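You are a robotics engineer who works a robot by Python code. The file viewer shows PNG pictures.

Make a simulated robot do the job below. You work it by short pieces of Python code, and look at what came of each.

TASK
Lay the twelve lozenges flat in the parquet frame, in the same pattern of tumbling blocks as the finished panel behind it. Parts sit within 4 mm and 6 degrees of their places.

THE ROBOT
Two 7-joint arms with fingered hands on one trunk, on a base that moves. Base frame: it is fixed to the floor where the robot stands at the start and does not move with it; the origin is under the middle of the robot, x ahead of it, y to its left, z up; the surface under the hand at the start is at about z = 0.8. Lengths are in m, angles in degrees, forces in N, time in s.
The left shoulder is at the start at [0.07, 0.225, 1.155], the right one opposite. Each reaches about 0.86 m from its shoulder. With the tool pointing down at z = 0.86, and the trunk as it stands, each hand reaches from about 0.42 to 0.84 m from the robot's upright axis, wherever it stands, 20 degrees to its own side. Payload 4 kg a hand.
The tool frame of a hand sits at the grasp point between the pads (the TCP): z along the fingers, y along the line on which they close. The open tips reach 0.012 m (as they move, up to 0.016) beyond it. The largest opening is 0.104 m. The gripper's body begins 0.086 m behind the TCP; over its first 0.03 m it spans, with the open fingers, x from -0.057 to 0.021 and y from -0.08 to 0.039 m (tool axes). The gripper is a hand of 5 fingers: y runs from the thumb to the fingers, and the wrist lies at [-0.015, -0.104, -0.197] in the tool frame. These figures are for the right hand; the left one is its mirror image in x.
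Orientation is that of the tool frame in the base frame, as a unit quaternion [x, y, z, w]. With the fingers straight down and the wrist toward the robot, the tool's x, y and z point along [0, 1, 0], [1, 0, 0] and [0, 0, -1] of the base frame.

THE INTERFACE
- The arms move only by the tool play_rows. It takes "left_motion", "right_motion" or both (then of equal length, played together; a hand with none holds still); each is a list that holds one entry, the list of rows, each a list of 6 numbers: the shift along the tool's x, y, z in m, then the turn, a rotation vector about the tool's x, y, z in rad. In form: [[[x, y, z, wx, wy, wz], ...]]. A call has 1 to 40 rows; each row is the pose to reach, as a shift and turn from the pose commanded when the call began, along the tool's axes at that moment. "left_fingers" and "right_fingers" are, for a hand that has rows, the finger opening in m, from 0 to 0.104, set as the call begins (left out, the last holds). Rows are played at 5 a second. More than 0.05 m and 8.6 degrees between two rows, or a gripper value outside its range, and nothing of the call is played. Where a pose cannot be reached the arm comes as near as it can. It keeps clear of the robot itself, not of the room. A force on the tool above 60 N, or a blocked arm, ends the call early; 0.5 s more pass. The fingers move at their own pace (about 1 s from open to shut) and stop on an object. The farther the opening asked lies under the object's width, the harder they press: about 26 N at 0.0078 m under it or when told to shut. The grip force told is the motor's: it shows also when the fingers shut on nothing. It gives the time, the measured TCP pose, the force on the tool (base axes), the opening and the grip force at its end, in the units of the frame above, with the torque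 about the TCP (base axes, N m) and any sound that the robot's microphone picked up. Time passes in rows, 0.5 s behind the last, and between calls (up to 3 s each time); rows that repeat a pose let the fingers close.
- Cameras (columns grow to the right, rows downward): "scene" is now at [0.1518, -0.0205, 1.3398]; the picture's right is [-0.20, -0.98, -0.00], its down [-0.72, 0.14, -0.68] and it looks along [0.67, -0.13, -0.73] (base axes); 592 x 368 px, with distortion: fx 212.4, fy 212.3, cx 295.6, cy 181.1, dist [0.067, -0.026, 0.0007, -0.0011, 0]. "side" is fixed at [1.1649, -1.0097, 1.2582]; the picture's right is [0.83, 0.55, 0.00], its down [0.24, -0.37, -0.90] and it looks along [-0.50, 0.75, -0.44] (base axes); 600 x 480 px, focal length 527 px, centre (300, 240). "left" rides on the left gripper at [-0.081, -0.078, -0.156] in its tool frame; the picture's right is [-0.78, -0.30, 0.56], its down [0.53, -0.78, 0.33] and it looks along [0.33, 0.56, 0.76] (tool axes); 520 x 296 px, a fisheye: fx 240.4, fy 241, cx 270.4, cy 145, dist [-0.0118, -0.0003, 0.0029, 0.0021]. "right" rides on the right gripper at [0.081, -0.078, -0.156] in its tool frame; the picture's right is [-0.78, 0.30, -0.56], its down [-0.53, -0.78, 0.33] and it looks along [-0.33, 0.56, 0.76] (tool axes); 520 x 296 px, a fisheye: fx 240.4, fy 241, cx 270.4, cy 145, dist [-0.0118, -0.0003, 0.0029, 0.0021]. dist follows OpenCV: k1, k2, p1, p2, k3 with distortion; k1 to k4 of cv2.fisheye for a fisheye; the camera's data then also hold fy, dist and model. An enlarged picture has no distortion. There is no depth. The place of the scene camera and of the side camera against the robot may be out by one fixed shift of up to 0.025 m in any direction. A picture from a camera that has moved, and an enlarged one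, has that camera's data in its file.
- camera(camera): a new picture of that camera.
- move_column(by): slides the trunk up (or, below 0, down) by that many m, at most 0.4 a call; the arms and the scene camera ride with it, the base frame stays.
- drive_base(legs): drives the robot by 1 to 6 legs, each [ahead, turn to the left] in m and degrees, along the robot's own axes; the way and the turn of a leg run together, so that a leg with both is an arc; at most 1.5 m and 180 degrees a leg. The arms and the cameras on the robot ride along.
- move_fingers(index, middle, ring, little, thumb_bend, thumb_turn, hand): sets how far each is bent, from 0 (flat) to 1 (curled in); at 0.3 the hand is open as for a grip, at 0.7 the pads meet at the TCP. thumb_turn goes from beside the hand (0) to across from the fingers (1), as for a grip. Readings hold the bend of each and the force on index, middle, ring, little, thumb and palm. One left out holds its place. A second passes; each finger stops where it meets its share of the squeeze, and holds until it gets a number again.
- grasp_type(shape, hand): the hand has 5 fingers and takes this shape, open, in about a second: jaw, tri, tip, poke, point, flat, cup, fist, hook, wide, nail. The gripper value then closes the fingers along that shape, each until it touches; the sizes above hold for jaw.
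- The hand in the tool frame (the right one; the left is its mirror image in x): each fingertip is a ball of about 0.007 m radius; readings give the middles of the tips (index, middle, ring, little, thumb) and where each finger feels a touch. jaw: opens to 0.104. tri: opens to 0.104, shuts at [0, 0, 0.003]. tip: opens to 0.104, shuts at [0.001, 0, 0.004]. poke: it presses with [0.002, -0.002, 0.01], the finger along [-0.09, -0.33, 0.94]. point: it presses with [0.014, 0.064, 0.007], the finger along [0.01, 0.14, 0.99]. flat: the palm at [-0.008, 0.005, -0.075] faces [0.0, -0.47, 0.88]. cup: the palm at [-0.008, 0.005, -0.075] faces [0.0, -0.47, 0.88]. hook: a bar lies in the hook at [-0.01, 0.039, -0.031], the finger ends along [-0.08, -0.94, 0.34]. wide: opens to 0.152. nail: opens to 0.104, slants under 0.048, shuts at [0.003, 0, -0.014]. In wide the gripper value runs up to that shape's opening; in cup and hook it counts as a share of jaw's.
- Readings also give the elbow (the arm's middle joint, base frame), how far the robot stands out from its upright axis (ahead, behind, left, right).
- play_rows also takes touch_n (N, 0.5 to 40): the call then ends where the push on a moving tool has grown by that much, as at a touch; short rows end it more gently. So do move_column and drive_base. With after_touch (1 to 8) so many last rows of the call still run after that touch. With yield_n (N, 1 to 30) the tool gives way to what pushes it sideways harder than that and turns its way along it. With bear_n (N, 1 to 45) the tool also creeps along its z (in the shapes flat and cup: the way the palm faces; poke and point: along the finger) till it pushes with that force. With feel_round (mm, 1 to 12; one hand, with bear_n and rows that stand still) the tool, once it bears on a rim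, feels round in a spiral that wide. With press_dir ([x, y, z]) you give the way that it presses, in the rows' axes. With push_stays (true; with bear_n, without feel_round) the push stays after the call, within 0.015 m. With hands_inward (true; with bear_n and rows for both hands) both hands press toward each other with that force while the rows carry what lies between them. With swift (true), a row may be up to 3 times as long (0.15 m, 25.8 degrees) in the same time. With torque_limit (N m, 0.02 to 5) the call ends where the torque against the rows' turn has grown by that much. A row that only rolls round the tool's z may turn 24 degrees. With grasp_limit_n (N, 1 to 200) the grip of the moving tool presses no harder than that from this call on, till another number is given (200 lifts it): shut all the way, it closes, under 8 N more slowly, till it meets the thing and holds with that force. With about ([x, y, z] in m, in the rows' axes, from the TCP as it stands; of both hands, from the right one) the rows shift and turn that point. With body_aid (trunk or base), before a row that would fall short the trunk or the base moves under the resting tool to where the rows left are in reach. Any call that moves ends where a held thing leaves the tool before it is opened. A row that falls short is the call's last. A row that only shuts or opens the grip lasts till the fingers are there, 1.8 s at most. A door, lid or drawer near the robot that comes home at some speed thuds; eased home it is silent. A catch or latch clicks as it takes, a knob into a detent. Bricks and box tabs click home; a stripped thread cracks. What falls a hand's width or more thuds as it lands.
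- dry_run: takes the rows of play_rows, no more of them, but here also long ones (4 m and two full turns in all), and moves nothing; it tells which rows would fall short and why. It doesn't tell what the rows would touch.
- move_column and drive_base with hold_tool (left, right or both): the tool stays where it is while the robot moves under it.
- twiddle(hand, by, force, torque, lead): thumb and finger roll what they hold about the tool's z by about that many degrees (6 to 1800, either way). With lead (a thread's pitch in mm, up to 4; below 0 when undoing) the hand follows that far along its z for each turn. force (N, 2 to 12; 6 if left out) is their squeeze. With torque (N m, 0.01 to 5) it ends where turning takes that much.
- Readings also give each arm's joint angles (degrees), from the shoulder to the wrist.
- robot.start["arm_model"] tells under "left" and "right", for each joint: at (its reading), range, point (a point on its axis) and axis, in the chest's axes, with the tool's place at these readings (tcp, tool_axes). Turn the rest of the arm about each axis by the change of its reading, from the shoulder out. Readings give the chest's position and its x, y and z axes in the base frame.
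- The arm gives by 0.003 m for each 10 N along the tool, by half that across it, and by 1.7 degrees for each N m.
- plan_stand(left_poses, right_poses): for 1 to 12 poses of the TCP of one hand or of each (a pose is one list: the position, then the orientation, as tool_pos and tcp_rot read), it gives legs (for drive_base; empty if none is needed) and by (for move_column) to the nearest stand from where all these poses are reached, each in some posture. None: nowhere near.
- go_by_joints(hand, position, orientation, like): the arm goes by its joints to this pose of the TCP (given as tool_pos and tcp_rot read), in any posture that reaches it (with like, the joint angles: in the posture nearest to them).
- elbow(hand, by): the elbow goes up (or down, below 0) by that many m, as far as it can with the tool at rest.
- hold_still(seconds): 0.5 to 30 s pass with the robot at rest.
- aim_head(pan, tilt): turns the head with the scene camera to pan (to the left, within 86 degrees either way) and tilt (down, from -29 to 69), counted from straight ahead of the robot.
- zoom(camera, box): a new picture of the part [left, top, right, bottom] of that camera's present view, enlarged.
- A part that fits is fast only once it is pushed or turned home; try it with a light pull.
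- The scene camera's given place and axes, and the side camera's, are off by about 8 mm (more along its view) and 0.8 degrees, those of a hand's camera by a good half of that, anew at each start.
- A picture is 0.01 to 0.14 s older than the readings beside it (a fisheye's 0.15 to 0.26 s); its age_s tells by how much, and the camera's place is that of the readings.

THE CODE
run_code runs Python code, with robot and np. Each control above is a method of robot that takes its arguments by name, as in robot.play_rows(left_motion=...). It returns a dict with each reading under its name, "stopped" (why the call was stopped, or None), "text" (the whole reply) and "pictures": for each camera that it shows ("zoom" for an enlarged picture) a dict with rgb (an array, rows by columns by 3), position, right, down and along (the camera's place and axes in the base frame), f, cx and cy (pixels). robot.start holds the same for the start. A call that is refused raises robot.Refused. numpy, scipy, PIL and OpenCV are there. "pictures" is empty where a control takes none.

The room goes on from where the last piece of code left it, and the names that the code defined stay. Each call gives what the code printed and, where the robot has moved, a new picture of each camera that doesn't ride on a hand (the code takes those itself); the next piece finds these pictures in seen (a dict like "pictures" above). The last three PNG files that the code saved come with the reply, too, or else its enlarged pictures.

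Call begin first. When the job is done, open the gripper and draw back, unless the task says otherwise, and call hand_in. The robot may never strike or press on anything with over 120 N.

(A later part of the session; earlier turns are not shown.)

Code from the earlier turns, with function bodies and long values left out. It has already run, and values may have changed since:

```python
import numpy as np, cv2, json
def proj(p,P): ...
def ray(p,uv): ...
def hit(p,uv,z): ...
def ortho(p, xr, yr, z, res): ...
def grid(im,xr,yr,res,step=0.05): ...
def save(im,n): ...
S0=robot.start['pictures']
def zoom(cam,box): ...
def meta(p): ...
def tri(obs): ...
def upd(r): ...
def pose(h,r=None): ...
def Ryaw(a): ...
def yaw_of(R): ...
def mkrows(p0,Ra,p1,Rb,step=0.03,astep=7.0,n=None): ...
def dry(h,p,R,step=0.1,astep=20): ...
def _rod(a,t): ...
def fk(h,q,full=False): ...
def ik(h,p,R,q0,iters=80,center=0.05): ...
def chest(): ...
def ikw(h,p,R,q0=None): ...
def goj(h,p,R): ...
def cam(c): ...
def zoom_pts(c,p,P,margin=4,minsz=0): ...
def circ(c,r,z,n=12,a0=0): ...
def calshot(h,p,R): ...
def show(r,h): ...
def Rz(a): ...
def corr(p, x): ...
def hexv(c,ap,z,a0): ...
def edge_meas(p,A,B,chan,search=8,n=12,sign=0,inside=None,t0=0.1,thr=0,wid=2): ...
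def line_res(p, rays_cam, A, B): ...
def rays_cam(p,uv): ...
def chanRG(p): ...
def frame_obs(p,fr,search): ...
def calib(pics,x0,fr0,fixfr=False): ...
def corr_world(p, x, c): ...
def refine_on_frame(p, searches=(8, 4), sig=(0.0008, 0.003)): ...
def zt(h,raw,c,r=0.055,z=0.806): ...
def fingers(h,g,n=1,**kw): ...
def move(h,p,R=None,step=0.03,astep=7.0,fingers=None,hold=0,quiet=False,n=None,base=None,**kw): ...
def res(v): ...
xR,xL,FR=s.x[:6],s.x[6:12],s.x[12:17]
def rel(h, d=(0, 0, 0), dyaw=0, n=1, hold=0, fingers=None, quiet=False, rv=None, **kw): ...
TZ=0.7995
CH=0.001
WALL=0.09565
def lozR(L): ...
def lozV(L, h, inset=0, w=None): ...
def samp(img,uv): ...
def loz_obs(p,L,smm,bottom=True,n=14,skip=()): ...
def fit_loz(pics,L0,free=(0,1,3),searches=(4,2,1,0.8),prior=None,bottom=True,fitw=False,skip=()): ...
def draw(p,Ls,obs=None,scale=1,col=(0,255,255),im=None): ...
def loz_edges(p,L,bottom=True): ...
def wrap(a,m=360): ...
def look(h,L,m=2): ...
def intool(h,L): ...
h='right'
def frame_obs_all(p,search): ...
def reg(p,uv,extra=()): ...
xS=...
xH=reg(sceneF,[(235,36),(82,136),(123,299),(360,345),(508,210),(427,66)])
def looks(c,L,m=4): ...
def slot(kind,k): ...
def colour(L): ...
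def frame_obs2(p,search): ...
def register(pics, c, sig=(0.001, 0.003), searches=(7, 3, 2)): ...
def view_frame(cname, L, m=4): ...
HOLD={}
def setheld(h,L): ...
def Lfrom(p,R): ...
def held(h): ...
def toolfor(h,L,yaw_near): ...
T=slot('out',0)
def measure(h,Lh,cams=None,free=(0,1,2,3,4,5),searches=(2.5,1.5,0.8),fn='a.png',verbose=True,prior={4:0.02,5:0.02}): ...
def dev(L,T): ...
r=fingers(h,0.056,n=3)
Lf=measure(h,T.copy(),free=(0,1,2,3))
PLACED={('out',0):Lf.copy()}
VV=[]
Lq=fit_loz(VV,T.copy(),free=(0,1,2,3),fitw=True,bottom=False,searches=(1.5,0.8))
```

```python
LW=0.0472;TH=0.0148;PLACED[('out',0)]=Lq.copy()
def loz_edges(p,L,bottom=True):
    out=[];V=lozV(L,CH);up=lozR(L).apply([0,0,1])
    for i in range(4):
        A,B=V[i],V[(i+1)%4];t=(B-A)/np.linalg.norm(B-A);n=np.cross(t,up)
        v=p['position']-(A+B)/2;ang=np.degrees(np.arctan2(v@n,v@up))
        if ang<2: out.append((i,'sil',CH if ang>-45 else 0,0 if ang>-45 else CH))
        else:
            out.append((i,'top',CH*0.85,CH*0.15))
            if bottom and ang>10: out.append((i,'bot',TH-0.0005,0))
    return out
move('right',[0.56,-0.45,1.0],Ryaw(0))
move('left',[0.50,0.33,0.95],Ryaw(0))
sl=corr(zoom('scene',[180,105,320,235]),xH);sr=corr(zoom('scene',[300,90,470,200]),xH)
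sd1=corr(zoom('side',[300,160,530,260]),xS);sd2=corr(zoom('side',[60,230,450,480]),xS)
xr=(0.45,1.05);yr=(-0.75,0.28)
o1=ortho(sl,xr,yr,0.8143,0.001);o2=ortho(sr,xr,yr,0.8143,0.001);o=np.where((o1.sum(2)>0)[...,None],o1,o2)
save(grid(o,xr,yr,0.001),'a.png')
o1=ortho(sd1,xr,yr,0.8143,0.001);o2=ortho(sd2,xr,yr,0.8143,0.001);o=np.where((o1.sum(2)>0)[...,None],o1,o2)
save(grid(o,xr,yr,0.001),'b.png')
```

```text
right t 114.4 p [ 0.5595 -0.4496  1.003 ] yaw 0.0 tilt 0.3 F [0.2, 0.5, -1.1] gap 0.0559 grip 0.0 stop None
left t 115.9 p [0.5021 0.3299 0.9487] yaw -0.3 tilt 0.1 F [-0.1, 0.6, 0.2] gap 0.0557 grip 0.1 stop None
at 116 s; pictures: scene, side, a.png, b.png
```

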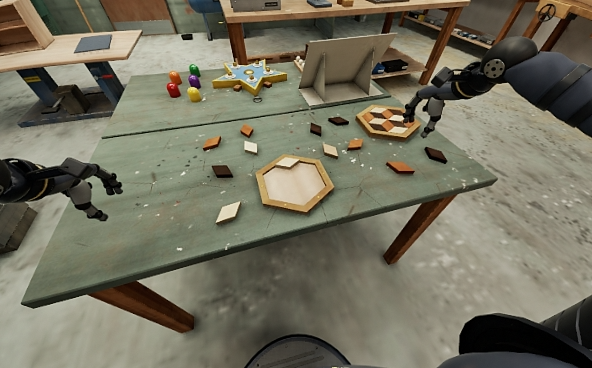

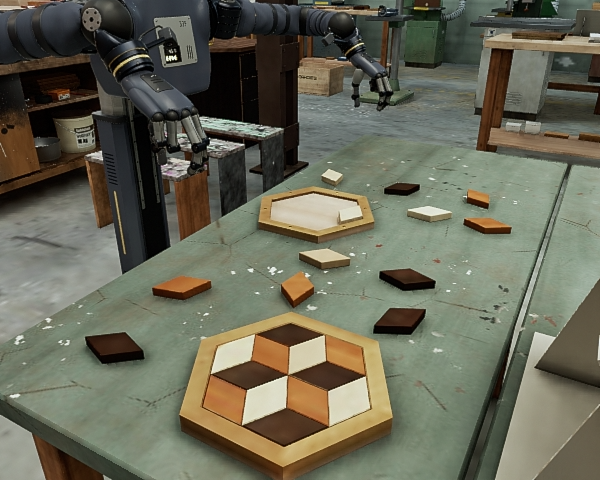

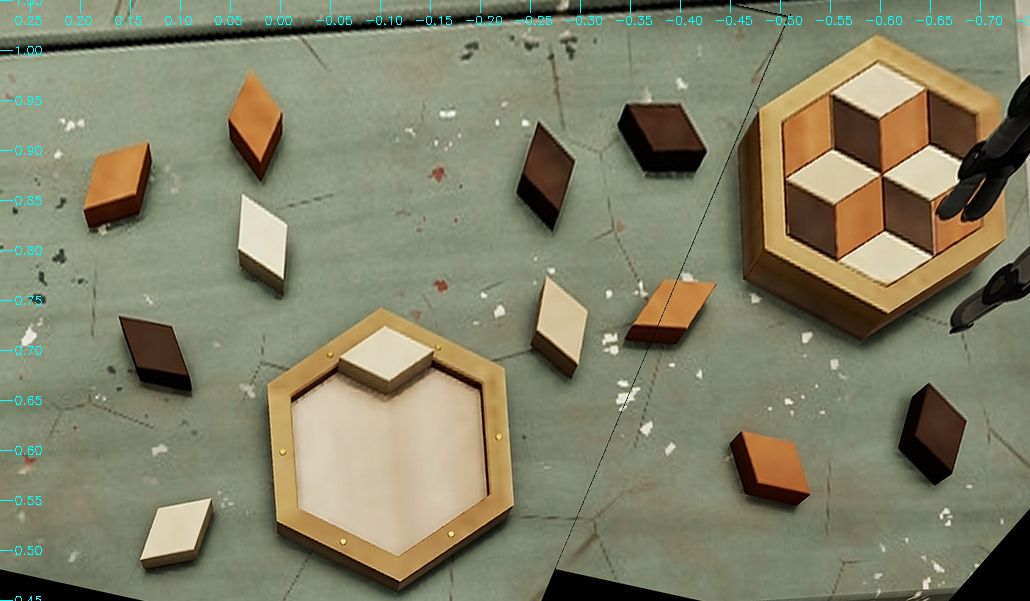

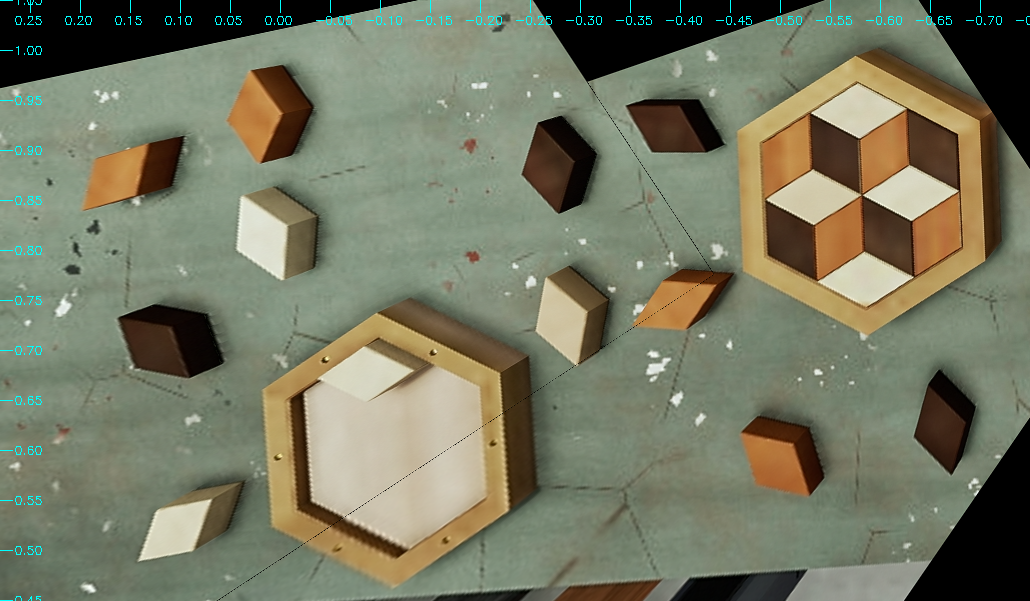

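```python
ZT=TZ+TH
LOOSE={'darkL':(0.704,0.125,50),'creamL1':(0.5216,0.104,130.6),'creamL2':(0.813,0.0165,25.5),'orangeL1':(0.8735,0.1635,136.7),'orangeL2':(0.933,0.0245,6.7),
 'darkR1':(0.883,-0.2665,10.5),'darkR2':(0.9235,-0.3855,60),'tan':(0.7295,-0.2825,19.6),'orangeR1':(0.7465,-0.3955,117.4),'orangeR2':(0.5875,-0.4955,46.8),'darkR3':(0.625,-0.6605,13)}
LOOSE={k:np.array([v[0],v[1],ZT,v[2],0,0]) for k,v in LOOSE.items()}
def reach(h,xy,ya,zs=(0.816,0.875),dbase=(0,0,0)):
    out=[]
    for z_ in zs:
        q,e,m,el=ikw(h,np.r_[xy[0],xy[1],z_]-np.array(dbase),Ryaw(ya))
        out.append(min(m,q[3]-15) if e<1e-3 else -e*1000)
    return round(min(out))
def options(h,L,T,dbase=(0,0,0),dbase2=None):
    for ty in(60,120):
        pk=[(round(wrap(L[3]+ty+f)),reach(h,L[:2],wrap(L[3]+ty+f),dbase=dbase)) for f in(0,180) if abs(wrap(L[3]+ty+f))<135]
        pl=[(round(wrap(T[3]+ty+f)),reach(h,T[:2],wrap(T[3]+ty+f),zs=(0.83,0.875),dbase=dbase if dbase2 is None else dbase2)) for f in(0,180) if abs(wrap(T[3]+ty+f))<135]
        print('   type',ty,'pick',pk,'place',pl)
for hh,n,sl_ in(('right','darkR3',('out',5)),('right','orangeR2',('out',4)),('right','orangeR1',('out',1)),('left','darkL',('out',2)),('left','creamL1',('out',3)),('right','tan',('in',4))):
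    print(hh,n,sl_);options(hh,LOOSE[n],slot(*sl_))
```

```text
right darkR3 ('out', 5)
   type 60 pick [(73, -168), (-107, -44)] place [(94, 22), (-86, 4)]
   type 120 pick [(133, -216), (-47, 23)] place [(-26, 27)]
right orangeR2 ('out', 4)
   type 60 pick [(107, -58), (-73, 22)] place [(34, 41)]
   type 120 pick [(-13, 55)] place [(-86, 3), (94, 33)]
right orangeR1 ('out', 1)
   type 60 pick [(-3, 24)] place [(34, 43)]
   type 120 pick [(-123, -111), (57, -67)] place [(-86, 5), (94, 26)]
left darkL ('out', 2)
   type 60 pick [(110, -66), (-70, 14)] place [(94, 2), (-86, 37)]
   type 120 pick [(-10, 42)] place [(-26, 39)]
left creamL1 ('out', 3)
   type 60 pick [(11, 23)] place [(-26, 29)]
   type 120 pick [(-109, 32), (71, 2)] place [(34, 12)]
right tan ('in', 4)
   type 60 pick [(80, -59), (-100, -45)] place [(-26, 24)]
   type 120 pick [(-40, 32)] place [(34, 50)]
at 116 s; pictures: none, as the robot has not moved
```

```python
def goto(h,p,R,step=0.025,astep=6,**kw):
    p0,Ra=pose(h);rows=mkrows(p0,Ra,np.asarray(p,float),R,step,astep)
    d=robot.dry_run(**{h+'_motion':[rows]})
    if 'every row is in reach' not in d['text']:
        raise RuntimeError(d['text'][:400])
    return move(h,p,R,step=step,astep=astep,**kw)
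def approach(h,name,ty,yaw_near,zc=0.865):
    L=LOOSE[name].copy();ya=yaw_near+wrap(L[3]+ty-yaw_near,180)
    p,R=pose(h)
    if p[2]<0.87: rel(h,[0,0,0.88-p[2]],n=2,quiet=True)
    goto(h,[L[0],L[1],0.885],Ryaw(ya),fingers=0.068,quiet=True)
    move(h,[L[0],L[1],zc],Ryaw(ya),hold=2)
    z=look(h,L,8);L=fit_loz([z],L,searches=(6,4,2,1,0.8),bottom=False);print(L[:4],fit_loz.info,intool(h,L));i1=draw(z,[L],fit_loz.O[0])
    LOOSE[name]=L.copy();approach.im=[i1]
    return L
def good(minedges=3):
    return len({o[0] for ob in fit_loz.O for o in ob if len(o[4])>=5})>=minedges
def grab(h,name,ty,ztool=0.0022,force=8):
    L=LOOSE[name].copy();ims=approach.im
    p,R=pose(h)
    rv=np.cross(R.apply([0,0,1]),[0,0,-1])
    rel(h,[L[0]-p[0],L[1]-p[1],0.830-p[2]],wrap(L[3]+ty-yaw_of(R),180),n=3,hold=2,rv=rv)
    z=look(h,L);L=fit_loz([z],L,free=(0,1,2,3),searches=(2.5,1.5,0.8),prior={2:0.0004},bottom=False);t,a_=intool(h,L);print(L[:4],fit_loz.info,t,a_);ims.append(draw(z,[L],fit_loz.O[0]))
    assert good() and abs(t[0])<0.005 and abs(t[1])<0.005 and abs(L[2]-ZT)<0.003
    p,R=pose(h)
    d=R.apply(t-[0,0,ztool])
    rel(h,d,wrap(L[3]+ty-yaw_of(R),180),n=4,hold=2,fingers=0.060)
    z=look(h,L);L=fit_loz([z],L,free=(0,1,2,3),searches=(2,1,0.8),prior={2:0.0004},bottom=False);t,a_=intool(h,L);print(L[:4],fit_loz.info,t,a_)
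    r=fingers(h,0.030,n=3,grasp_limit_n=force);show(r,h);print(r[h+'_finger forces'],r.get(h+'_touch'))
    assert 0.038<r[h+'_finger_gap']<0.050
    setheld(h,L)
    r=rel(h,[0,0,0.02],n=4,hold=2);print(r[h+'_finger forces'],r.get(h+'_touch'))
    L=held(h);z=look(h,L);L=fit_loz([z],L,free=(0,1,2,3),searches=(2,1,0.8),prior={2:0.0004});print(L[:4],fit_loz.info,intool(h,L));ims.append(draw(z,[L],fit_loz.O[0]))
    setheld(h,L);save(np.hstack(ims),'p.png')
h='right'
L=approach(h,'darkR3',120,-47);save(approach.im[0],'p.png')
```

```text
right t 119.4 p [ 0.625  -0.6611  0.8642] yaw -46.9 tilt 0.4 F [0.0, -0.1, -0.3] gap 0.0669 grip 0.1 stop None
[ 0.6216 -0.6593  0.8143 14.6179] 0:0t n14 0.07 | 0:1t n8 0.03 | 0:2s n3 0.11 | 0:3s n14 -0.00 (array([-0.0009, -0.0037,  0.0499]), np.float64(61.547270206831314))
at 119 s; pictures: scene, side, p.png
```

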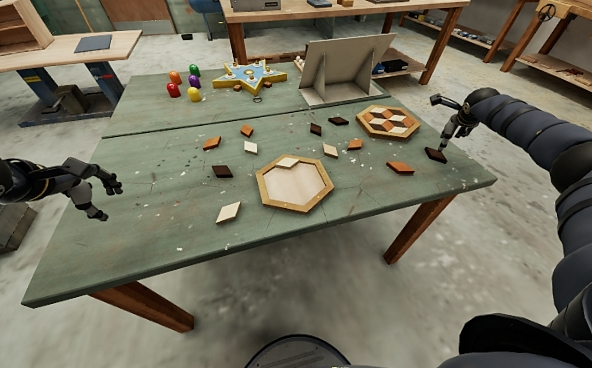

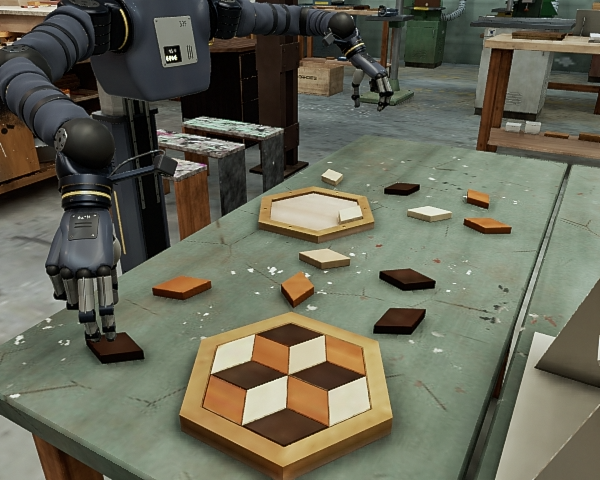

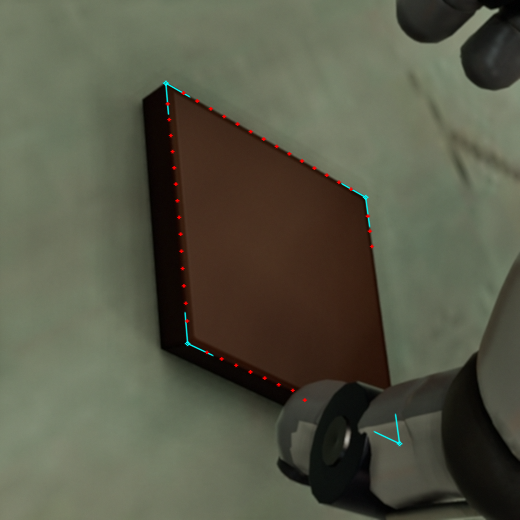

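```python
import inspect
def loz_obs(p,L,smm,bottom=True,n=14,skip=()):
    f=p.setdefault('_f',np.sqrt(p['rgb'].astype(float))*16)
    c=np.asarray(L[:3]);pxmm=np.linalg.norm(proj(p,c)[0]-proj(p,c+0.001*p['right'])[0])
    g=np.vstack([lozV(L,0,ins)[[0,1,2,3]] for ins in(0.006,0.012,0.018)]+[(lozV(L,0,ins)+np.roll(lozV(L,0,ins),1,0))/2 for ins in(0.006,0.012,0.018)])
    cs=samp(f,proj(p,g));sat=(cs[:,0]-cs[:,2])/cs.sum(1)
    col=np.median(cs[sat>min(0.015,np.median(sat))],0)   # leave out grey fingers
    obs=[]
    for i,kind,h,ins in loz_edges(p,L,bottom):
        if (i,kind) in skip: continue
        V=lozV(L,h,ins);A,B=V[i],V[(i+1)%4]
        if kind=='bot':
            # hidden behind the rim or a placed piece?
            M=(A+B)/2;d=p['position']-M;d/=np.linalg.norm(d);pts=M+d*np.linspace(0.0005,0.05,40)[:,None];hid=False
            an=np.radians(FR[3]+30+60*np.arange(6));ap=((pts[:,:2]-FR[:2])@np.stack([np.cos(an),np.sin(an)])).max(1)
            if ((ap>WALL)&(ap<FR[4])&(pts[:,2]<FR[2]+0.0015)).any(): hid=True
            for Q in PLACED.values():
                if np.linalg.norm(Q[:2]-c[:2])<0.01: continue
                an=np.radians(Q[3]+np.array([60,120]));ap=np.abs((pts[:,:2]-Q[:2])@np.stack([np.cos(an),np.sin(an)])).max(1)
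                if ((ap<LW/2)&(pts[:,2]<Q[2]+0.0015)).any(): hid=True
            if hid: continue
        s=max(2.0,smm*pxmm)
        if kind!='sil':
            Vb=lozV(L,TH-CH);Vt=lozV(L,CH);ub=proj(p,[Vb[i],Vb[(i+1)%4]]);ut=proj(p,(Vt[i]+Vt[(i+1)%4])/2)[0]
            e=ub[1]-ub[0];sep=abs(e[0]*(ut-ub[0])[1]-e[1]*(ut-ub[0])[0])/np.linalg.norm(e)
            if kind=='bot' and sep<1.5*s: continue
            if kind=='top': s=min(s,max(2.0,sep*0.7))
        uv=edge_meas(p,A,B,f,s,n=n,inside=c,thr=2.0,t0=0.08,wid=2)
        if len(uv)==0: continue
        d=ray(p,uv);t=(B-A)/np.linalg.norm(B-A)
        w0=p['position']-A;b=d@t;tt=((w0@t)-b*(d@w0))/(1-b*b)/np.linalg.norm(B-A)
        Vi=lozV(L,0,0.002+smm/1000*0.7);Pi=Vi[i]+np.clip(tt,0,1)[:,None]*(Vi[(i+1)%4]-Vi[i])
        ci=samp(f,proj(p,Pi));cn=col/col.sum();tol=max(0.022,0.45*np.linalg.norm(cn-1/3))
        ok=(np.linalg.norm(ci-col,axis=1)<0.25*np.linalg.norm(col))&(np.linalg.norm(ci/(ci.sum(1,keepdims=True)+1e-6)-cn,axis=1)<tol)
        if ok.sum()>=2: obs.append((i,kind,h,ins,uv[ok],rays_cam(p,uv[ok])))
    return obs
grab(h,'darkR3',120)
```

```text
right t 120.7 p [ 0.622  -0.6597  0.8298] yaw -45.4 tilt 0.2 F [0.0, 0.1, -0.7] gap 0.0669 grip 0.0 stop None
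[ 0.623  -0.6599  0.8132 14.7687] 0:0t n14 0.08 | 0:1t n8 -0.02 | 0:2s n4 0.05 | 0:3s n14 -0.01 [0.0005 0.0008 0.0166] 60.20803428456486
right t 121.9 p [ 0.6236 -0.6596  0.8159] yaw -45.3 tilt 0.1 F [-0.1, 0.2, -0.1] gap 0.0598 grip 0.1 stop None
[ 0.6219 -0.6605  0.8141 14.7401] 0:0t n14 0.00 | 0:1t n6 -0.04 | 0:3s n12 -0.03 [-0.0018 -0.0006  0.0017] 60.07334716046654
right t 123.5 p [ 0.6236 -0.6598  0.8161] yaw -45.6 tilt 0.3 F [0.3, 0.4, -0.5] gap 0.0413 grip 8.2 stop None
[3.9, 3.8, 0.1, 0.1, 7.7, 0.0] [[0.0087, 0.022, 0.0043], [-0.0083, 0.0222, 0.0042], None, None, [0.0001, -0.0251, 0.0026]]
right t 124.8 p [ 0.624  -0.6602  0.8358] yaw -45.6 tilt 0.3 F [0.3, 0.2, -0.7] gap 0.0417 grip 7.6 stop None
[3.5, 4.2, 0.1, 0.1, 7.9, 0.0] [[0.009, 0.0226, 0.0038], [-0.0085, 0.0223, 0.0052], None, None, [0.0001, -0.0254, 0.0031]]
[ 0.6218 -0.6616  0.8339 14.8944] 0:0t n8 0.49 | 0:0b n14 -0.15 | 0:1t n4 -0.25 | 0:1b n0 -0.58 | 0:3s n12 -0.01 (array([-0.0026, -0.0006,  0.0018]), np.float64(60.48340711126656))
at 125 s; pictures: scene, side, p.png
```

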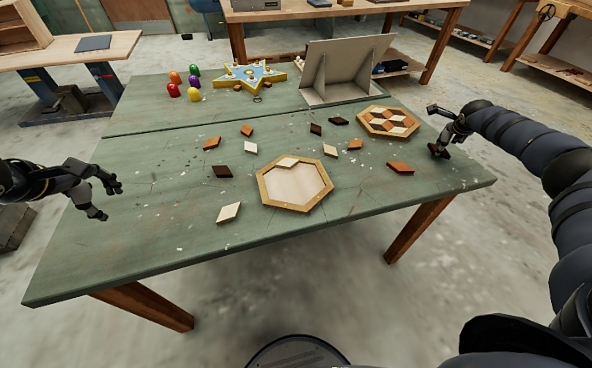

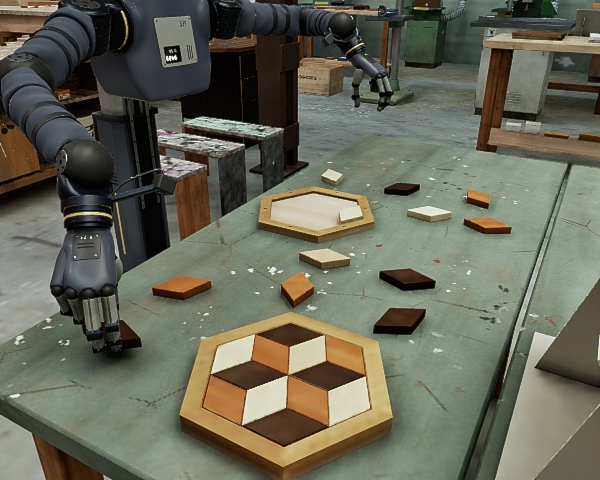

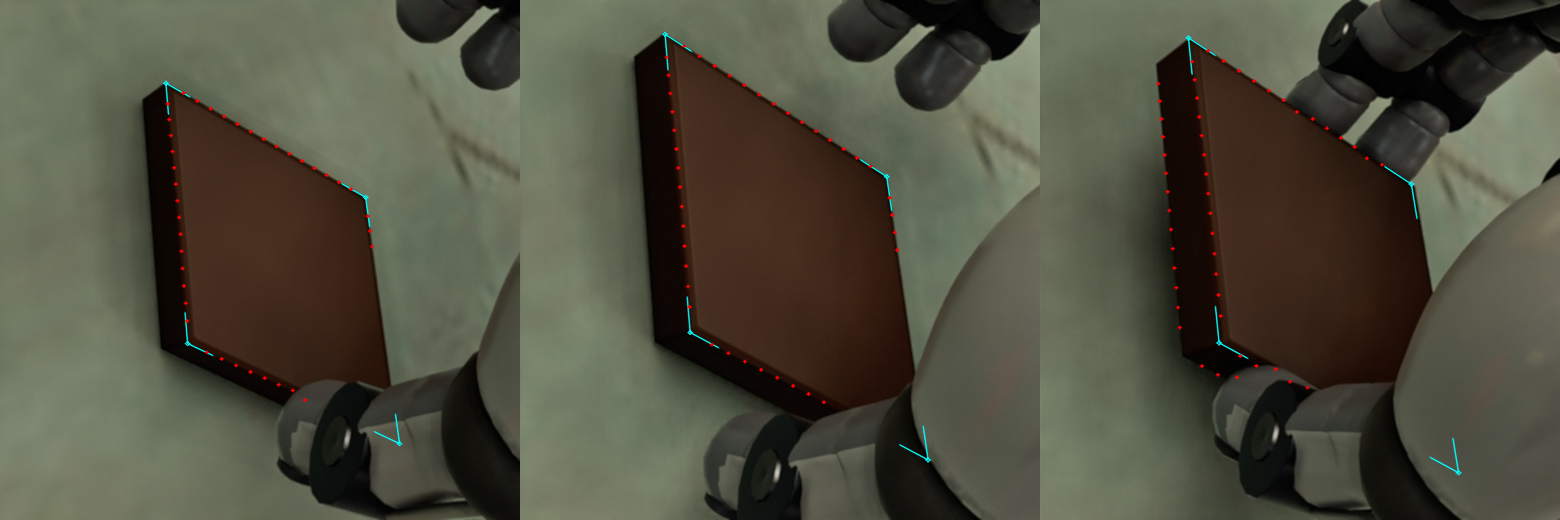

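```python
def colok(ci,col):
    cn=col/col.sum();sat=(col[0]-col[2])/col.sum();s_=(ci[:,0]-ci[:,2])/(ci.sum(1)+1e-6);br=ci.sum(1)/col.sum()
    if col.sum()>520 and sat<0.07:  # cream
        return (br>0.76)&(br<1.2)&(s_>0.4*sat)&(s_<sat+0.035)
    return (br>0.5)&(br<1.3)&(s_>0.6*sat)&(ci[:,0]>ci[:,1]*(1+0.5*(col[0]/col[1]-1)))
src_=In_src if 'In_src' in globals() else None
def loz_obs(p,L,smm,bottom=True,n=14,skip=()):
    f=p.setdefault('_f',np.sqrt(p['rgb'].astype(float))*16)
    c=np.asarray(L[:3]);pxmm=np.linalg.norm(proj(p,c)[0]-proj(p,c+0.001*p['right'])[0])
    g=np.vstack([lozV(L,0,ins)[[0,1,2,3]] for ins in(0.006,0.012,0.018)]+[(lozV(L,0,ins)+np.roll(lozV(L,0,ins),1,0))/2 for ins in(0.006,0.012,0.018)])
    cs=samp(f,proj(p,g));sat=(cs[:,0]-cs[:,2])/(cs.sum(1)+1e-6)
    m=(sat>0.015)&(cs.sum(1)>200)
    if m.sum()<4: return []
    col=np.median(cs[m],0)   # leave out grey fingers
    obs=[]
    for i,kind,h,ins in loz_edges(p,L,bottom):
        if (i,kind) in skip: continue
        V=lozV(L,h,ins);A,B=V[i],V[(i+1)%4]
        if kind=='bot':
            M=(A+B)/2;d=p['position']-M;d/=np.linalg.norm(d);pts=M+d*np.linspace(0.0005,0.05,40)[:,None];hid=False
            an=np.radians(FR[3]+30+60*np.arange(6));ap=((pts[:,:2]-FR[:2])@np.stack([np.cos(an),np.sin(an)])).max(1)
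            if ((ap>WALL)&(ap<FR[4])&(pts[:,2]<FR[2]+0.0015)).any(): hid=True
            for Q in PLACED.values():
                if np.linalg.norm(Q[:2]-c[:2])<0.01: continue
                an=np.radians(Q[3]+np.array([60,120]));ap=np.abs((pts[:,:2]-Q[:2])@np.stack([np.cos(an),np.sin(an)])).max(1)
                if ((ap<LW/2)&(pts[:,2]<Q[2]+0.0015)).any(): hid=True
            if hid: continue
        s=max(2.0,smm*pxmm)
        if kind!='sil':
            Vb=lozV(L,TH-CH);Vt=lozV(L,CH);ub=proj(p,[Vb[i],Vb[(i+1)%4]]);ut=proj(p,(Vt[i]+Vt[(i+1)%4])/2)[0]
            e=ub[1]-ub[0];sep=abs(e[0]*(ut-ub[0])[1]-e[1]*(ut-ub[0])[0])/np.linalg.norm(e)
            if kind=='bot' and sep<1.5*s: continue
            if kind=='top': s=min(s,max(2.0,sep*0.7))
        uv=edge_meas(p,A,B,f,s,n=n,inside=c,thr=2.0,t0=0.08,wid=2)
        if len(uv)==0: continue
        d=ray(p,uv);t=(B-A)/np.linalg.norm(B-A)
        w0=p['position']-A;b=d@t;tt=((w0@t)-b*(d@w0))/(1-b*b)/np.linalg.norm(B-A)
        Vi=lozV(L,0,0.002+smm/1000*0.7);Pi=Vi[i]+np.clip(tt,0,1)[:,None]*(Vi[(i+1)%4]-Vi[i])
        ok=colok(samp(f,proj(p,Pi)),col)
        if ok.sum()>=2: obs.append((i,kind,h,ins,uv[ok],rays_cam(p,uv[ok])))
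    return obs
def carry(h,T,yaw_near,off=(0,0),dz=0.020):
    p,R=pose(h);rel(h,[0,0,0.875-p[2]],n=3,quiet=True)
    p,R=toolfor(h,T+[off[0],off[1],0.047,0,0,0],yaw_near);goto(h,p,R,step=0.02,astep=5,quiet=True)
    p,R=toolfor(h,T+[off[0],off[1],dz,0,0,0],yaw_near);move(h,p,R,step=0.01,hold=2)
    Lf=measure(h,held(h),searches=(3,2,1,0.8));print(dev(Lf,T));setheld(h,Lf);return Lf
def radial(T): v=T[:2]-FR[:2];return v/np.linalg.norm(v)
T=slot('out',5)
Lf=carry(h,T,-26,-0.001*radial(T))
raw=corr(S0['side'],xS)
save(zoom_pts('side',raw,[Lf[:3]],0,40)['rgb'],'b.png')
```

```text
right t 132.6 p [ 0.6481 -0.1761  0.8458] yaw -26.2 tilt 0.5 F [-0.3, 0.3, -0.3] gap 0.0406 grip 8.1 stop None
0:0t n14 0.05 | 0:0b n14 -0.22 | 0:1t n3 0.10 | 0:1b n4 0.13 | 0:2s n5 -0.00 | 0:3s n12 0.09 | 1:0s n4 0.02 | 1:1s n7 -0.15 | 1:2t n0 0.60 | 1:2b n11 -0.13 | 2:0t n14 0.33 | 2:0b n14 -0.03 | 2:1t n2 0.53 | 2:1b n5 -0.16 | 2:2s n10 -0.00 | 2:3s n5 -0.21
dx -1.98 dy 1.64 dz 20.77 dphi -0.79 tilt 1.6 0.3
at 133 s; pictures: scene, side, a.png, b.png
```

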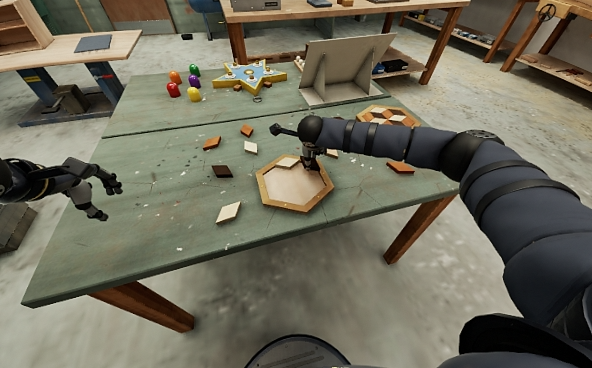

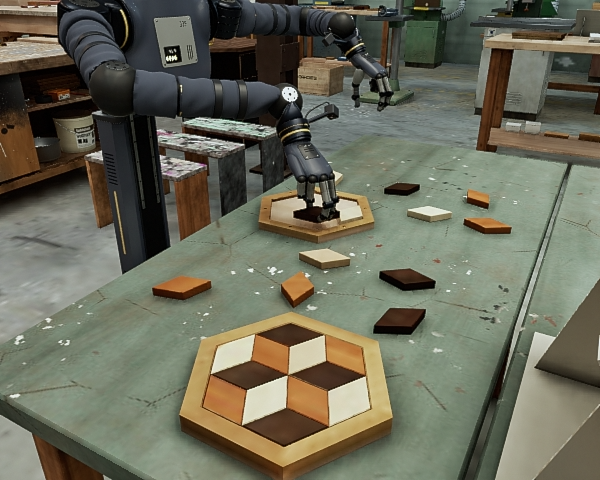

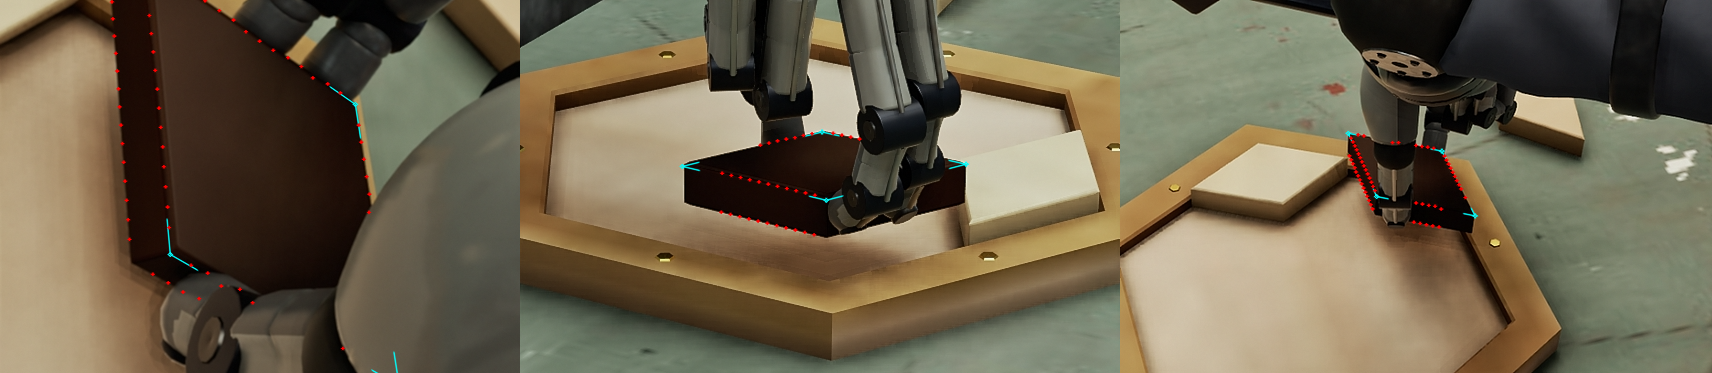

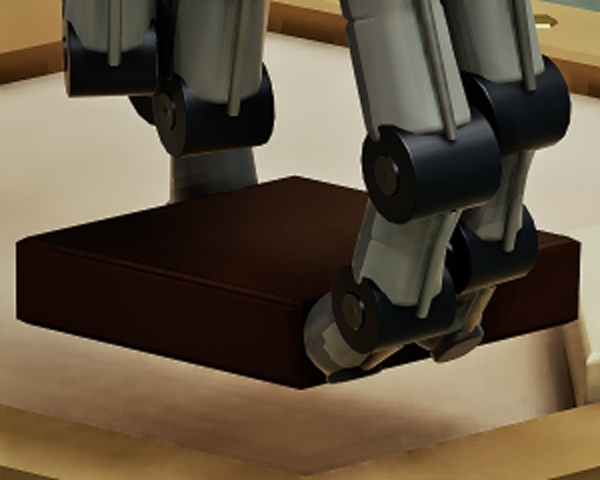

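```python
def correct(h,Lf,G,n=3,hold=2,gain=1.0,**kw):
    # move the held piece from its measured pose Lf to the goal G (turning about the piece)
    p,R=pose(h);dphi=wrap(G[3]-Lf[3],180)
    rv=-np.array([Lf[4],Lf[5],0])*gain*0.7 if kw.pop('level',True) else np.zeros(3)
    w=rv+[0,0,np.radians(dphi)]
    d=(G[:3]-Lf[:3])-np.cross(w,R.apply(HOLD[h][0]))
    return rel(h,d,dphi,n=n,hold=hold,rv=rv,**kw)
def mm(h,T,fn='a.png',**kw):
    Lf=measure(h,held(h),fn=fn,**kw);print('  ->',dev(Lf,T));setheld(h,Lf);return Lf
def goal(T,off,dz): return T+[off[0],off[1],dz,0,0,0]
correct(h,Lf,goal(T,-0.001*radial(T),0.010));Lf=mm(h,T,'b.png')
correct(h,Lf,goal(T,-0.0008*radial(T),0.008),level=False,hold=0)
r=rel(h,[0,0,-0.009],n=11,touch_n=2.0);print(r[h+'_finger forces'])
Lf=mm(h,T)
```

```text
right t 133.7 p [ 0.6499 -0.1775  0.8362] yaw -25.7 tilt 1.4 F [0.9, -1.1, 0.0] gap 0.0407 grip 8.6 stop None
0:0t n14 0.21 | 0:0b n14 -0.20 | 0:1t n6 0.09 | 0:1b n4 0.16 | 0:2s n5 -0.04 | 0:3s n12 0.09 | 1:0s n4 0.04 | 1:1s n8 -0.02 | 1:2t n12 0.37 | 1:2b n12 -0.38 | 2:0t n10 0.42 | 2:0b n12 -0.06 | 2:1t n1 0.78 | 2:1b n6 -0.10 | 2:2s n12 0.05 | 2:3s n5 -0.29
  -> dx -0.50 dy 0.38 dz 10.92 dphi 0.13 tilt -0.1 0.2
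right t 134.6 p [ 0.6504 -0.1762  0.8323] yaw -25.7 tilt 1.3 F [0.2, 0.8, 0.3] gap 0.0407 grip 8.1 stop None
right t 136.3 p [ 0.6505 -0.1767  0.8286] yaw -25.7 tilt 1.3 F [1.2, 1.1, 1.1] gap 0.0407 grip 7.7 stop stopped in row 6 (right hand): the force on the tool changed by as much as was asked; the commanded pose now lies on the row's line, as far along as the tool got
[4.7, 4.3, 0.0, 0.0, 7.8, 0.0]
0:0t n14 0.42 | 0:0b n14 -0.12 | 0:1t n5 0.06 | 0:1b n4 0.18 | 0:2s n5 0.09 | 0:3s n11 0.11 | 1:0s n4 0.01 | 1:1s n11 0.07 | 1:2t n10 0.47 | 1:3t n1 -0.20 | 2:0t n6 0.56 | 2:0b n14 0.02 | 2:1t n0 0.75 | 2:1b n6 -0.17 | 2:2s n10 -0.00 | 2:3s n6 -0.15
  -> dx -0.75 dy 1.24 dz 4.55 dphi 0.10 tilt -0.7 -0.2
at 136 s; pictures: scene, side, b.png, a.png
```

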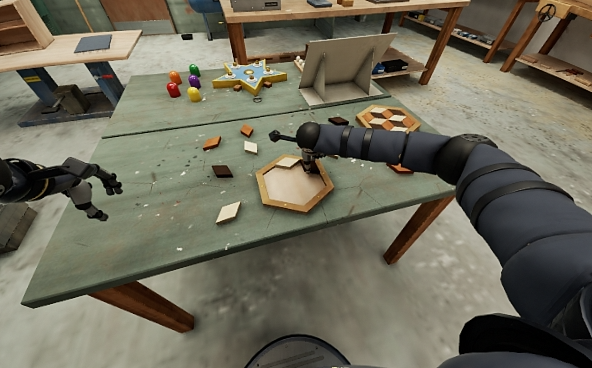

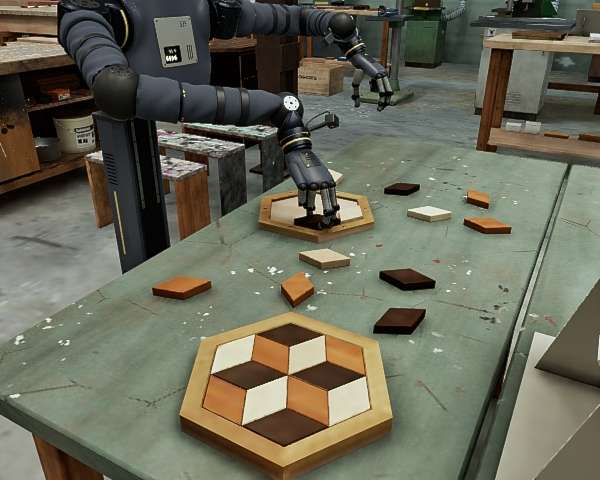

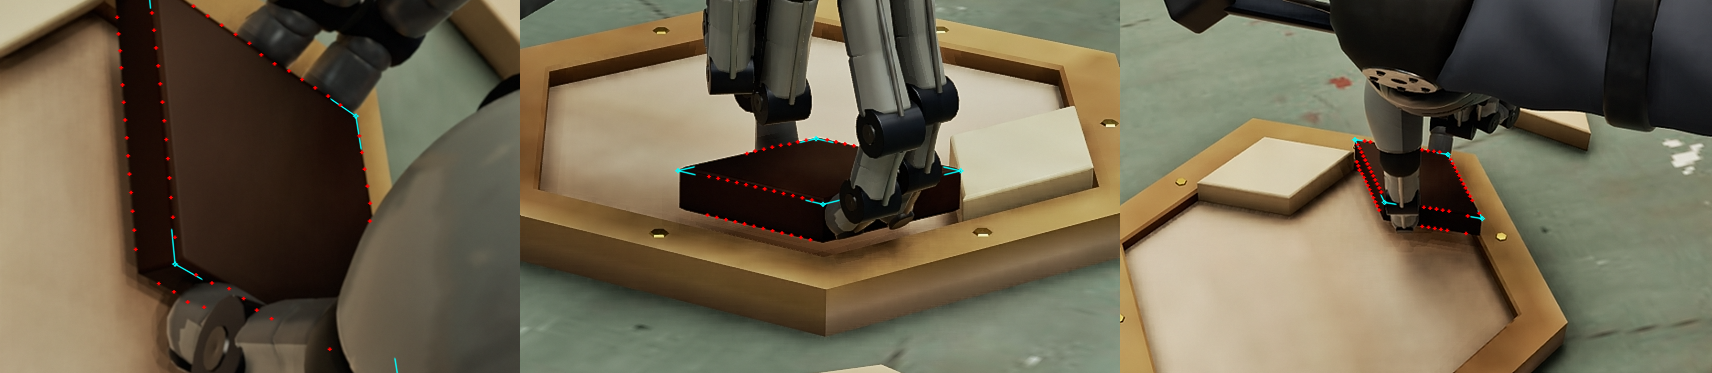

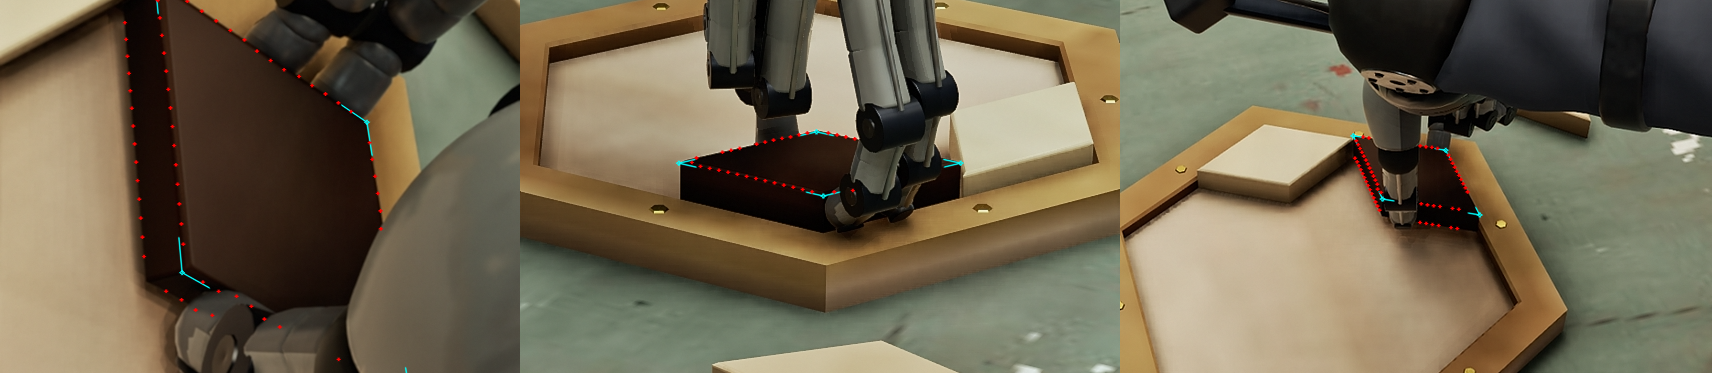

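```python
KIND={'c':'dark'}
def loz_edges(p,L,bottom=True):
    out=[];V=lozV(L,CH);up=lozR(L).apply([0,0,1])
    for i in range(4):
        A,B=V[i],V[(i+1)%4];t=(B-A)/np.linalg.norm(B-A);n=np.cross(t,up)
        v=p['position']-(A+B)/2;ang=np.degrees(np.arctan2(v@n,v@up))
        if ang<2: out.append((i,'sil',CH if ang>-45 else 0,0 if ang>-45 else CH))
        else:
            out.append((i,'top',0.0006,0.00035) if KIND['c']=='dark' else (i,'top',0.0008,0.0002))
            if bottom and ang>10: out.append((i,'bot',0.0147,0))
    return out
def gaps(L,others=None):
    # for each of the four sides: gap (mm) at both ends to the wall or placed piece that it faces
    V=lozV(np.r_[L[:4],0,0],0)[:,:2];out=[]
    for i in range(4):
        A,B=V[i],V[(i+1)%4];t=(B-A)/np.linalg.norm(B-A);n=np.array([t[1],-t[0]]);M=(A+B)/2;g=None
        for k in range(6):
            an=np.radians(FR[3]+30+60*k);w=np.array([np.cos(an),np.sin(an)])
            if w@n>0.95 and WALL-(M-FR[:2])@w<0.012: g=('wall%d'%k,WALL-(A-FR[:2])@w,WALL-(B-FR[:2])@w)
        for key,Q in (others or PLACED).items():
            if np.linalg.norm(Q[:2]-L[:2])<0.015: continue
            W=lozV(np.r_[Q[:4],0,0],0)[:,:2]
            for j in range(4):
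                C,D=W[j],W[(j+1)%4]
                if np.linalg.norm((C+D)/2-M)<0.012:
                    u=(D-C)/np.linalg.norm(D-C);m=np.array([u[1],-u[0]]);g=('%s%d'%key,(A-C)@m,(B-C)@m)
        if g: out.append('%s %.2f/%.2f'%(g[0],g[1]*1e3,g[2]*1e3))
    return ', '.join(out)
def release(h,T,key,opening=0.056):
    r=fingers(h,opening,n=3);show(r,h)
    rel(h,[0,0,0.03],n=4,hold=1,quiet=True)
    Lf=measure(h,T.copy(),free=(0,1,2,3,4,5),fn='c.png',prior={4:0.01,5:0.01});print('RESULT',key,dev(Lf,T),gaps(Lf));PLACED[key]=Lf.copy();return Lf
G=goal(T,0.0005*radial(T),Lf[2]-T[2])
correct(h,Lf,G,level=False);Lf=mm(h,T);print(gaps(Lf))
Lf=release(h,T,('out',5))
```

```text
right t 137.4 p [ 0.6513 -0.1775  0.8286] yaw -25.7 tilt 1.3 F [-0.6, 0.8, 0.4] gap 0.0407 grip 7.8 stop None
0:0t n14 0.09 | 0:0b n14 0.03 | 0:1t n5 -0.29 | 0:1b n4 0.21 | 0:2s n5 0.11 | 0:3s n11 0.14 | 1:0s n4 -0.01 | 1:1s n7 0.07 | 1:2t n13 0.15 | 2:0t n12 0.32 | 2:0b n14 0.12 | 2:1t n4 0.41 | 2:1b n6 0.01 | 2:2s n11 0.07 | 2:3s n6 -0.15
  -> dx -0.08 dy -0.48 dz 4.59 dphi -0.00 tilt -0.7 0.2
wall4 -0.16/-0.16, wall5 0.17/0.17
right t 139.2 p [ 0.6514 -0.1777  0.8285] yaw -25.7 tilt 1.3 F [-0.2, 0.0, 0.3] gap 0.0559 grip 0.0 stop None
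0:0t n14 0.04 | 0:0b n14 0.15 | 0:1t n5 -0.16 | 0:1b n5 0.12 | 0:2s n10 0.07 | 0:3s n14 0.15 | 1:0s n11 -0.03 | 1:1s n13 0.08 | 1:2t n14 0.26 | 1:3t n14 -0.03 | 2:0t n14 0.20 | 2:0b n14 0.11 | 2:1t n11 0.36 | 2:1b n14 0.01 | 2:2s n14 0.04 | 2:3s n7 -0.05
RESULT ('out', 5) dx -0.10 dy -0.64 dz 0.04 dphi -0.26 tilt 0.1 -0.0 wall4 -0.14/-0.38, wall5 0.18/-0.06
at 140 s; pictures: scene, side, a.png, c.png
```

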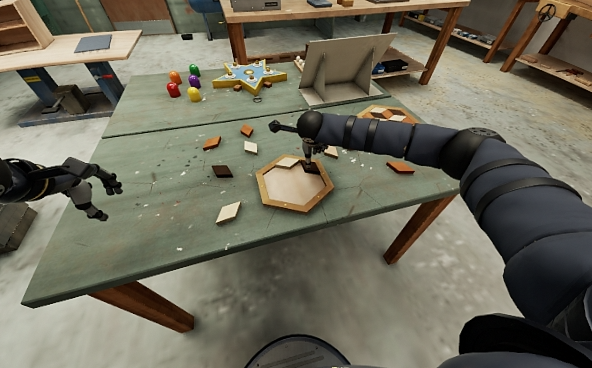

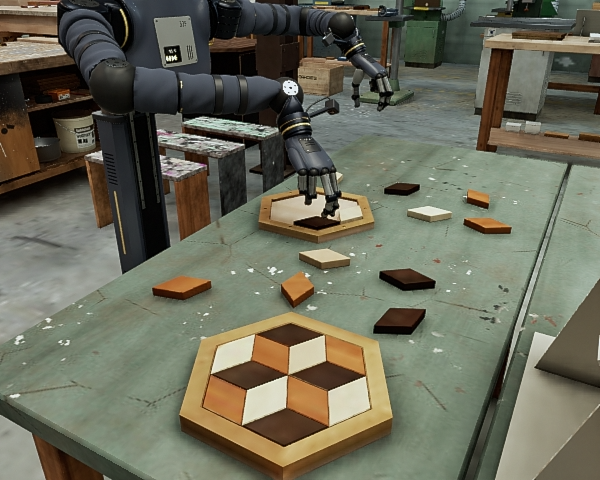

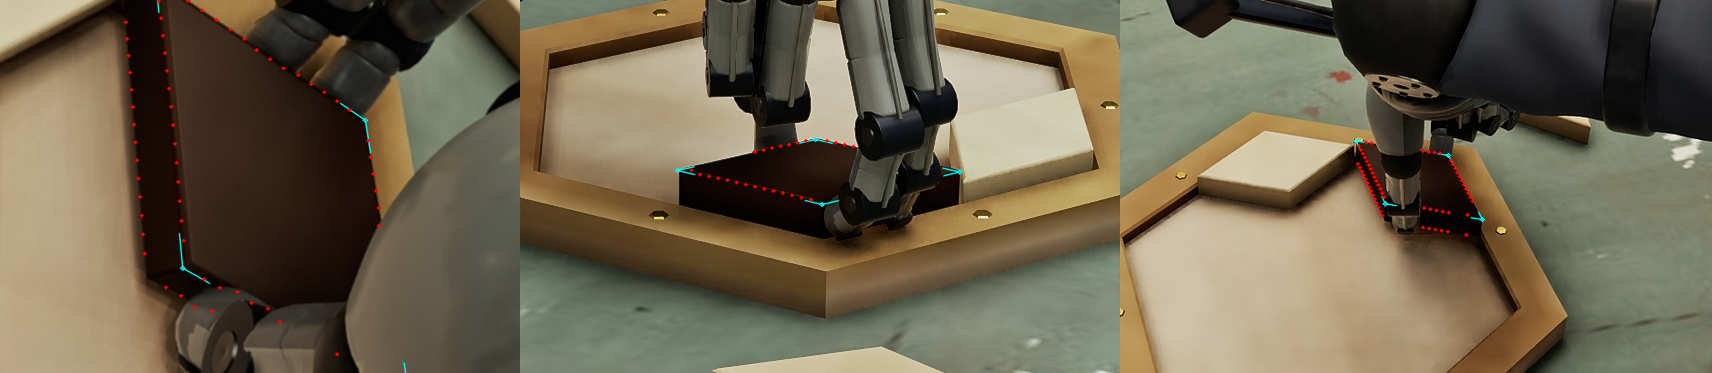

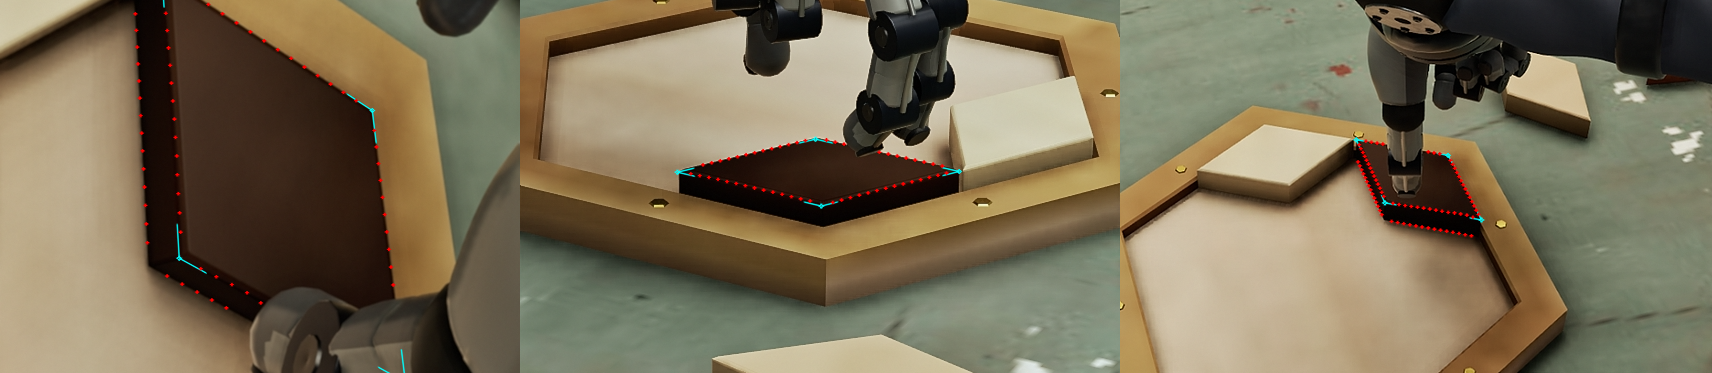

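```python
KIND['c']='orange'
approach(h,'orangeR2',60,-73);assert good()
grab(h,'orangeR2',60)
T=slot('out',4)
Lf=carry(h,T,34,-0.001*radial(T))
```

```text
right t 145.1 p [ 0.5871 -0.4945  0.8663] yaw -73.1 tilt 0.1 F [0.3, -0.3, 0.2] gap 0.0666 grip 0.1 stop None
[ 0.587  -0.4946  0.8143 47.4133] 0:0t n14 -0.36 | 0:1s n14 -0.06 | 0:2s n14 -0.05 | 0:3t n14 -0.17 (array([-0.0001, -0.    ,  0.052 ]), np.float64(-59.49521126301801))
right t 146.2 p [ 0.5876 -0.4951  0.8298] yaw -73.1 tilt 0.1 F [-0.2, 0.1, 0.5] gap 0.0666 grip 0.1 stop None
[ 0.5872 -0.4938  0.816  47.3501] 0:0t n14 -0.06 | 0:1s n14 0.04 | 0:2s n14 -0.01 | 0:3t n14 -0.01 [-0.     -0.0013  0.0138] -59.55843799054071
right t 147.5 p [ 0.5878 -0.4946  0.8163] yaw -72.6 tilt 0.5 F [0.5, -0.3, -0.2] gap 0.0599 grip 0.0 stop None
[ 0.587  -0.4947  0.8152 47.1117] 0:0t n14 -0.01 | 0:1s n5 0.03 | 0:2s n13 -0.01 | 0:3t n14 0.01 [-0.0007 -0.0002  0.0011] -60.250701867583615
right t 149.1 p [ 0.5879 -0.4945  0.8166] yaw -72.6 tilt 0.5 F [-0.3, 0.1, -0.8] gap 0.0411 grip 7.4 stop None
[3.8, 3.5, 0.0, 0.1, 7.2, 0.0] [[0.0087, 0.0224, 0.0035], [-0.0089, 0.0225, 0.0042], None, None, [-0.0007, -0.0241, 0.0029]]
right t 150.4 p [ 0.5879 -0.4931  0.8372] yaw -72.6 tilt 0.5 F [0.2, -0.7, -1.0] gap 0.0413 grip 7.7 stop None
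[4.1, 3.8, 0.0, 0.0, 7.7, 0.0] [[0.0094, 0.0222, 0.0034], [-0.0093, 0.023, 0.0043], None, None, [0.0003, -0.0241, 0.0035]]
[ 0.5879 -0.4923  0.8353 48.1585] 0:0t n13 0.21 | 0:0b n12 -0.02 | 0:1s n5 -0.03 | 0:2s n13 0.04 | 0:3t n5 -0.06 (array([ 0.0002, -0.0008,  0.0019]), np.float64(-59.20392397517372))
right t 157.3 p [ 0.568  -0.182   0.8447] yaw 33.2 tilt 0.6 F [0.1, -0.3, 0.2] gap 0.0413 grip 7.5 stop None
0:0t n12 -0.04 | 0:0b n11 -0.19 | 0:1s n4 -0.30 | 0:2s n11 -0.15 | 1:0s n8 -0.19 | 1:1t n10 0.03 | 1:1b n11 -0.12 | 1:2s n3 0.52 | 1:3s n14 -0.00 | 2:0t n12 0.34 | 2:0b n11 0.04 | 2:1s n1 -0.55 | 2:2s n14 0.05 | 2:3t n13 -0.29 | 2:3b n12 0.09
dx -1.07 dy 2.61 dz 18.11 dphi 0.24 tilt -0.1 0.5
at 157 s; pictures: scene, side, p.png, a.png
```

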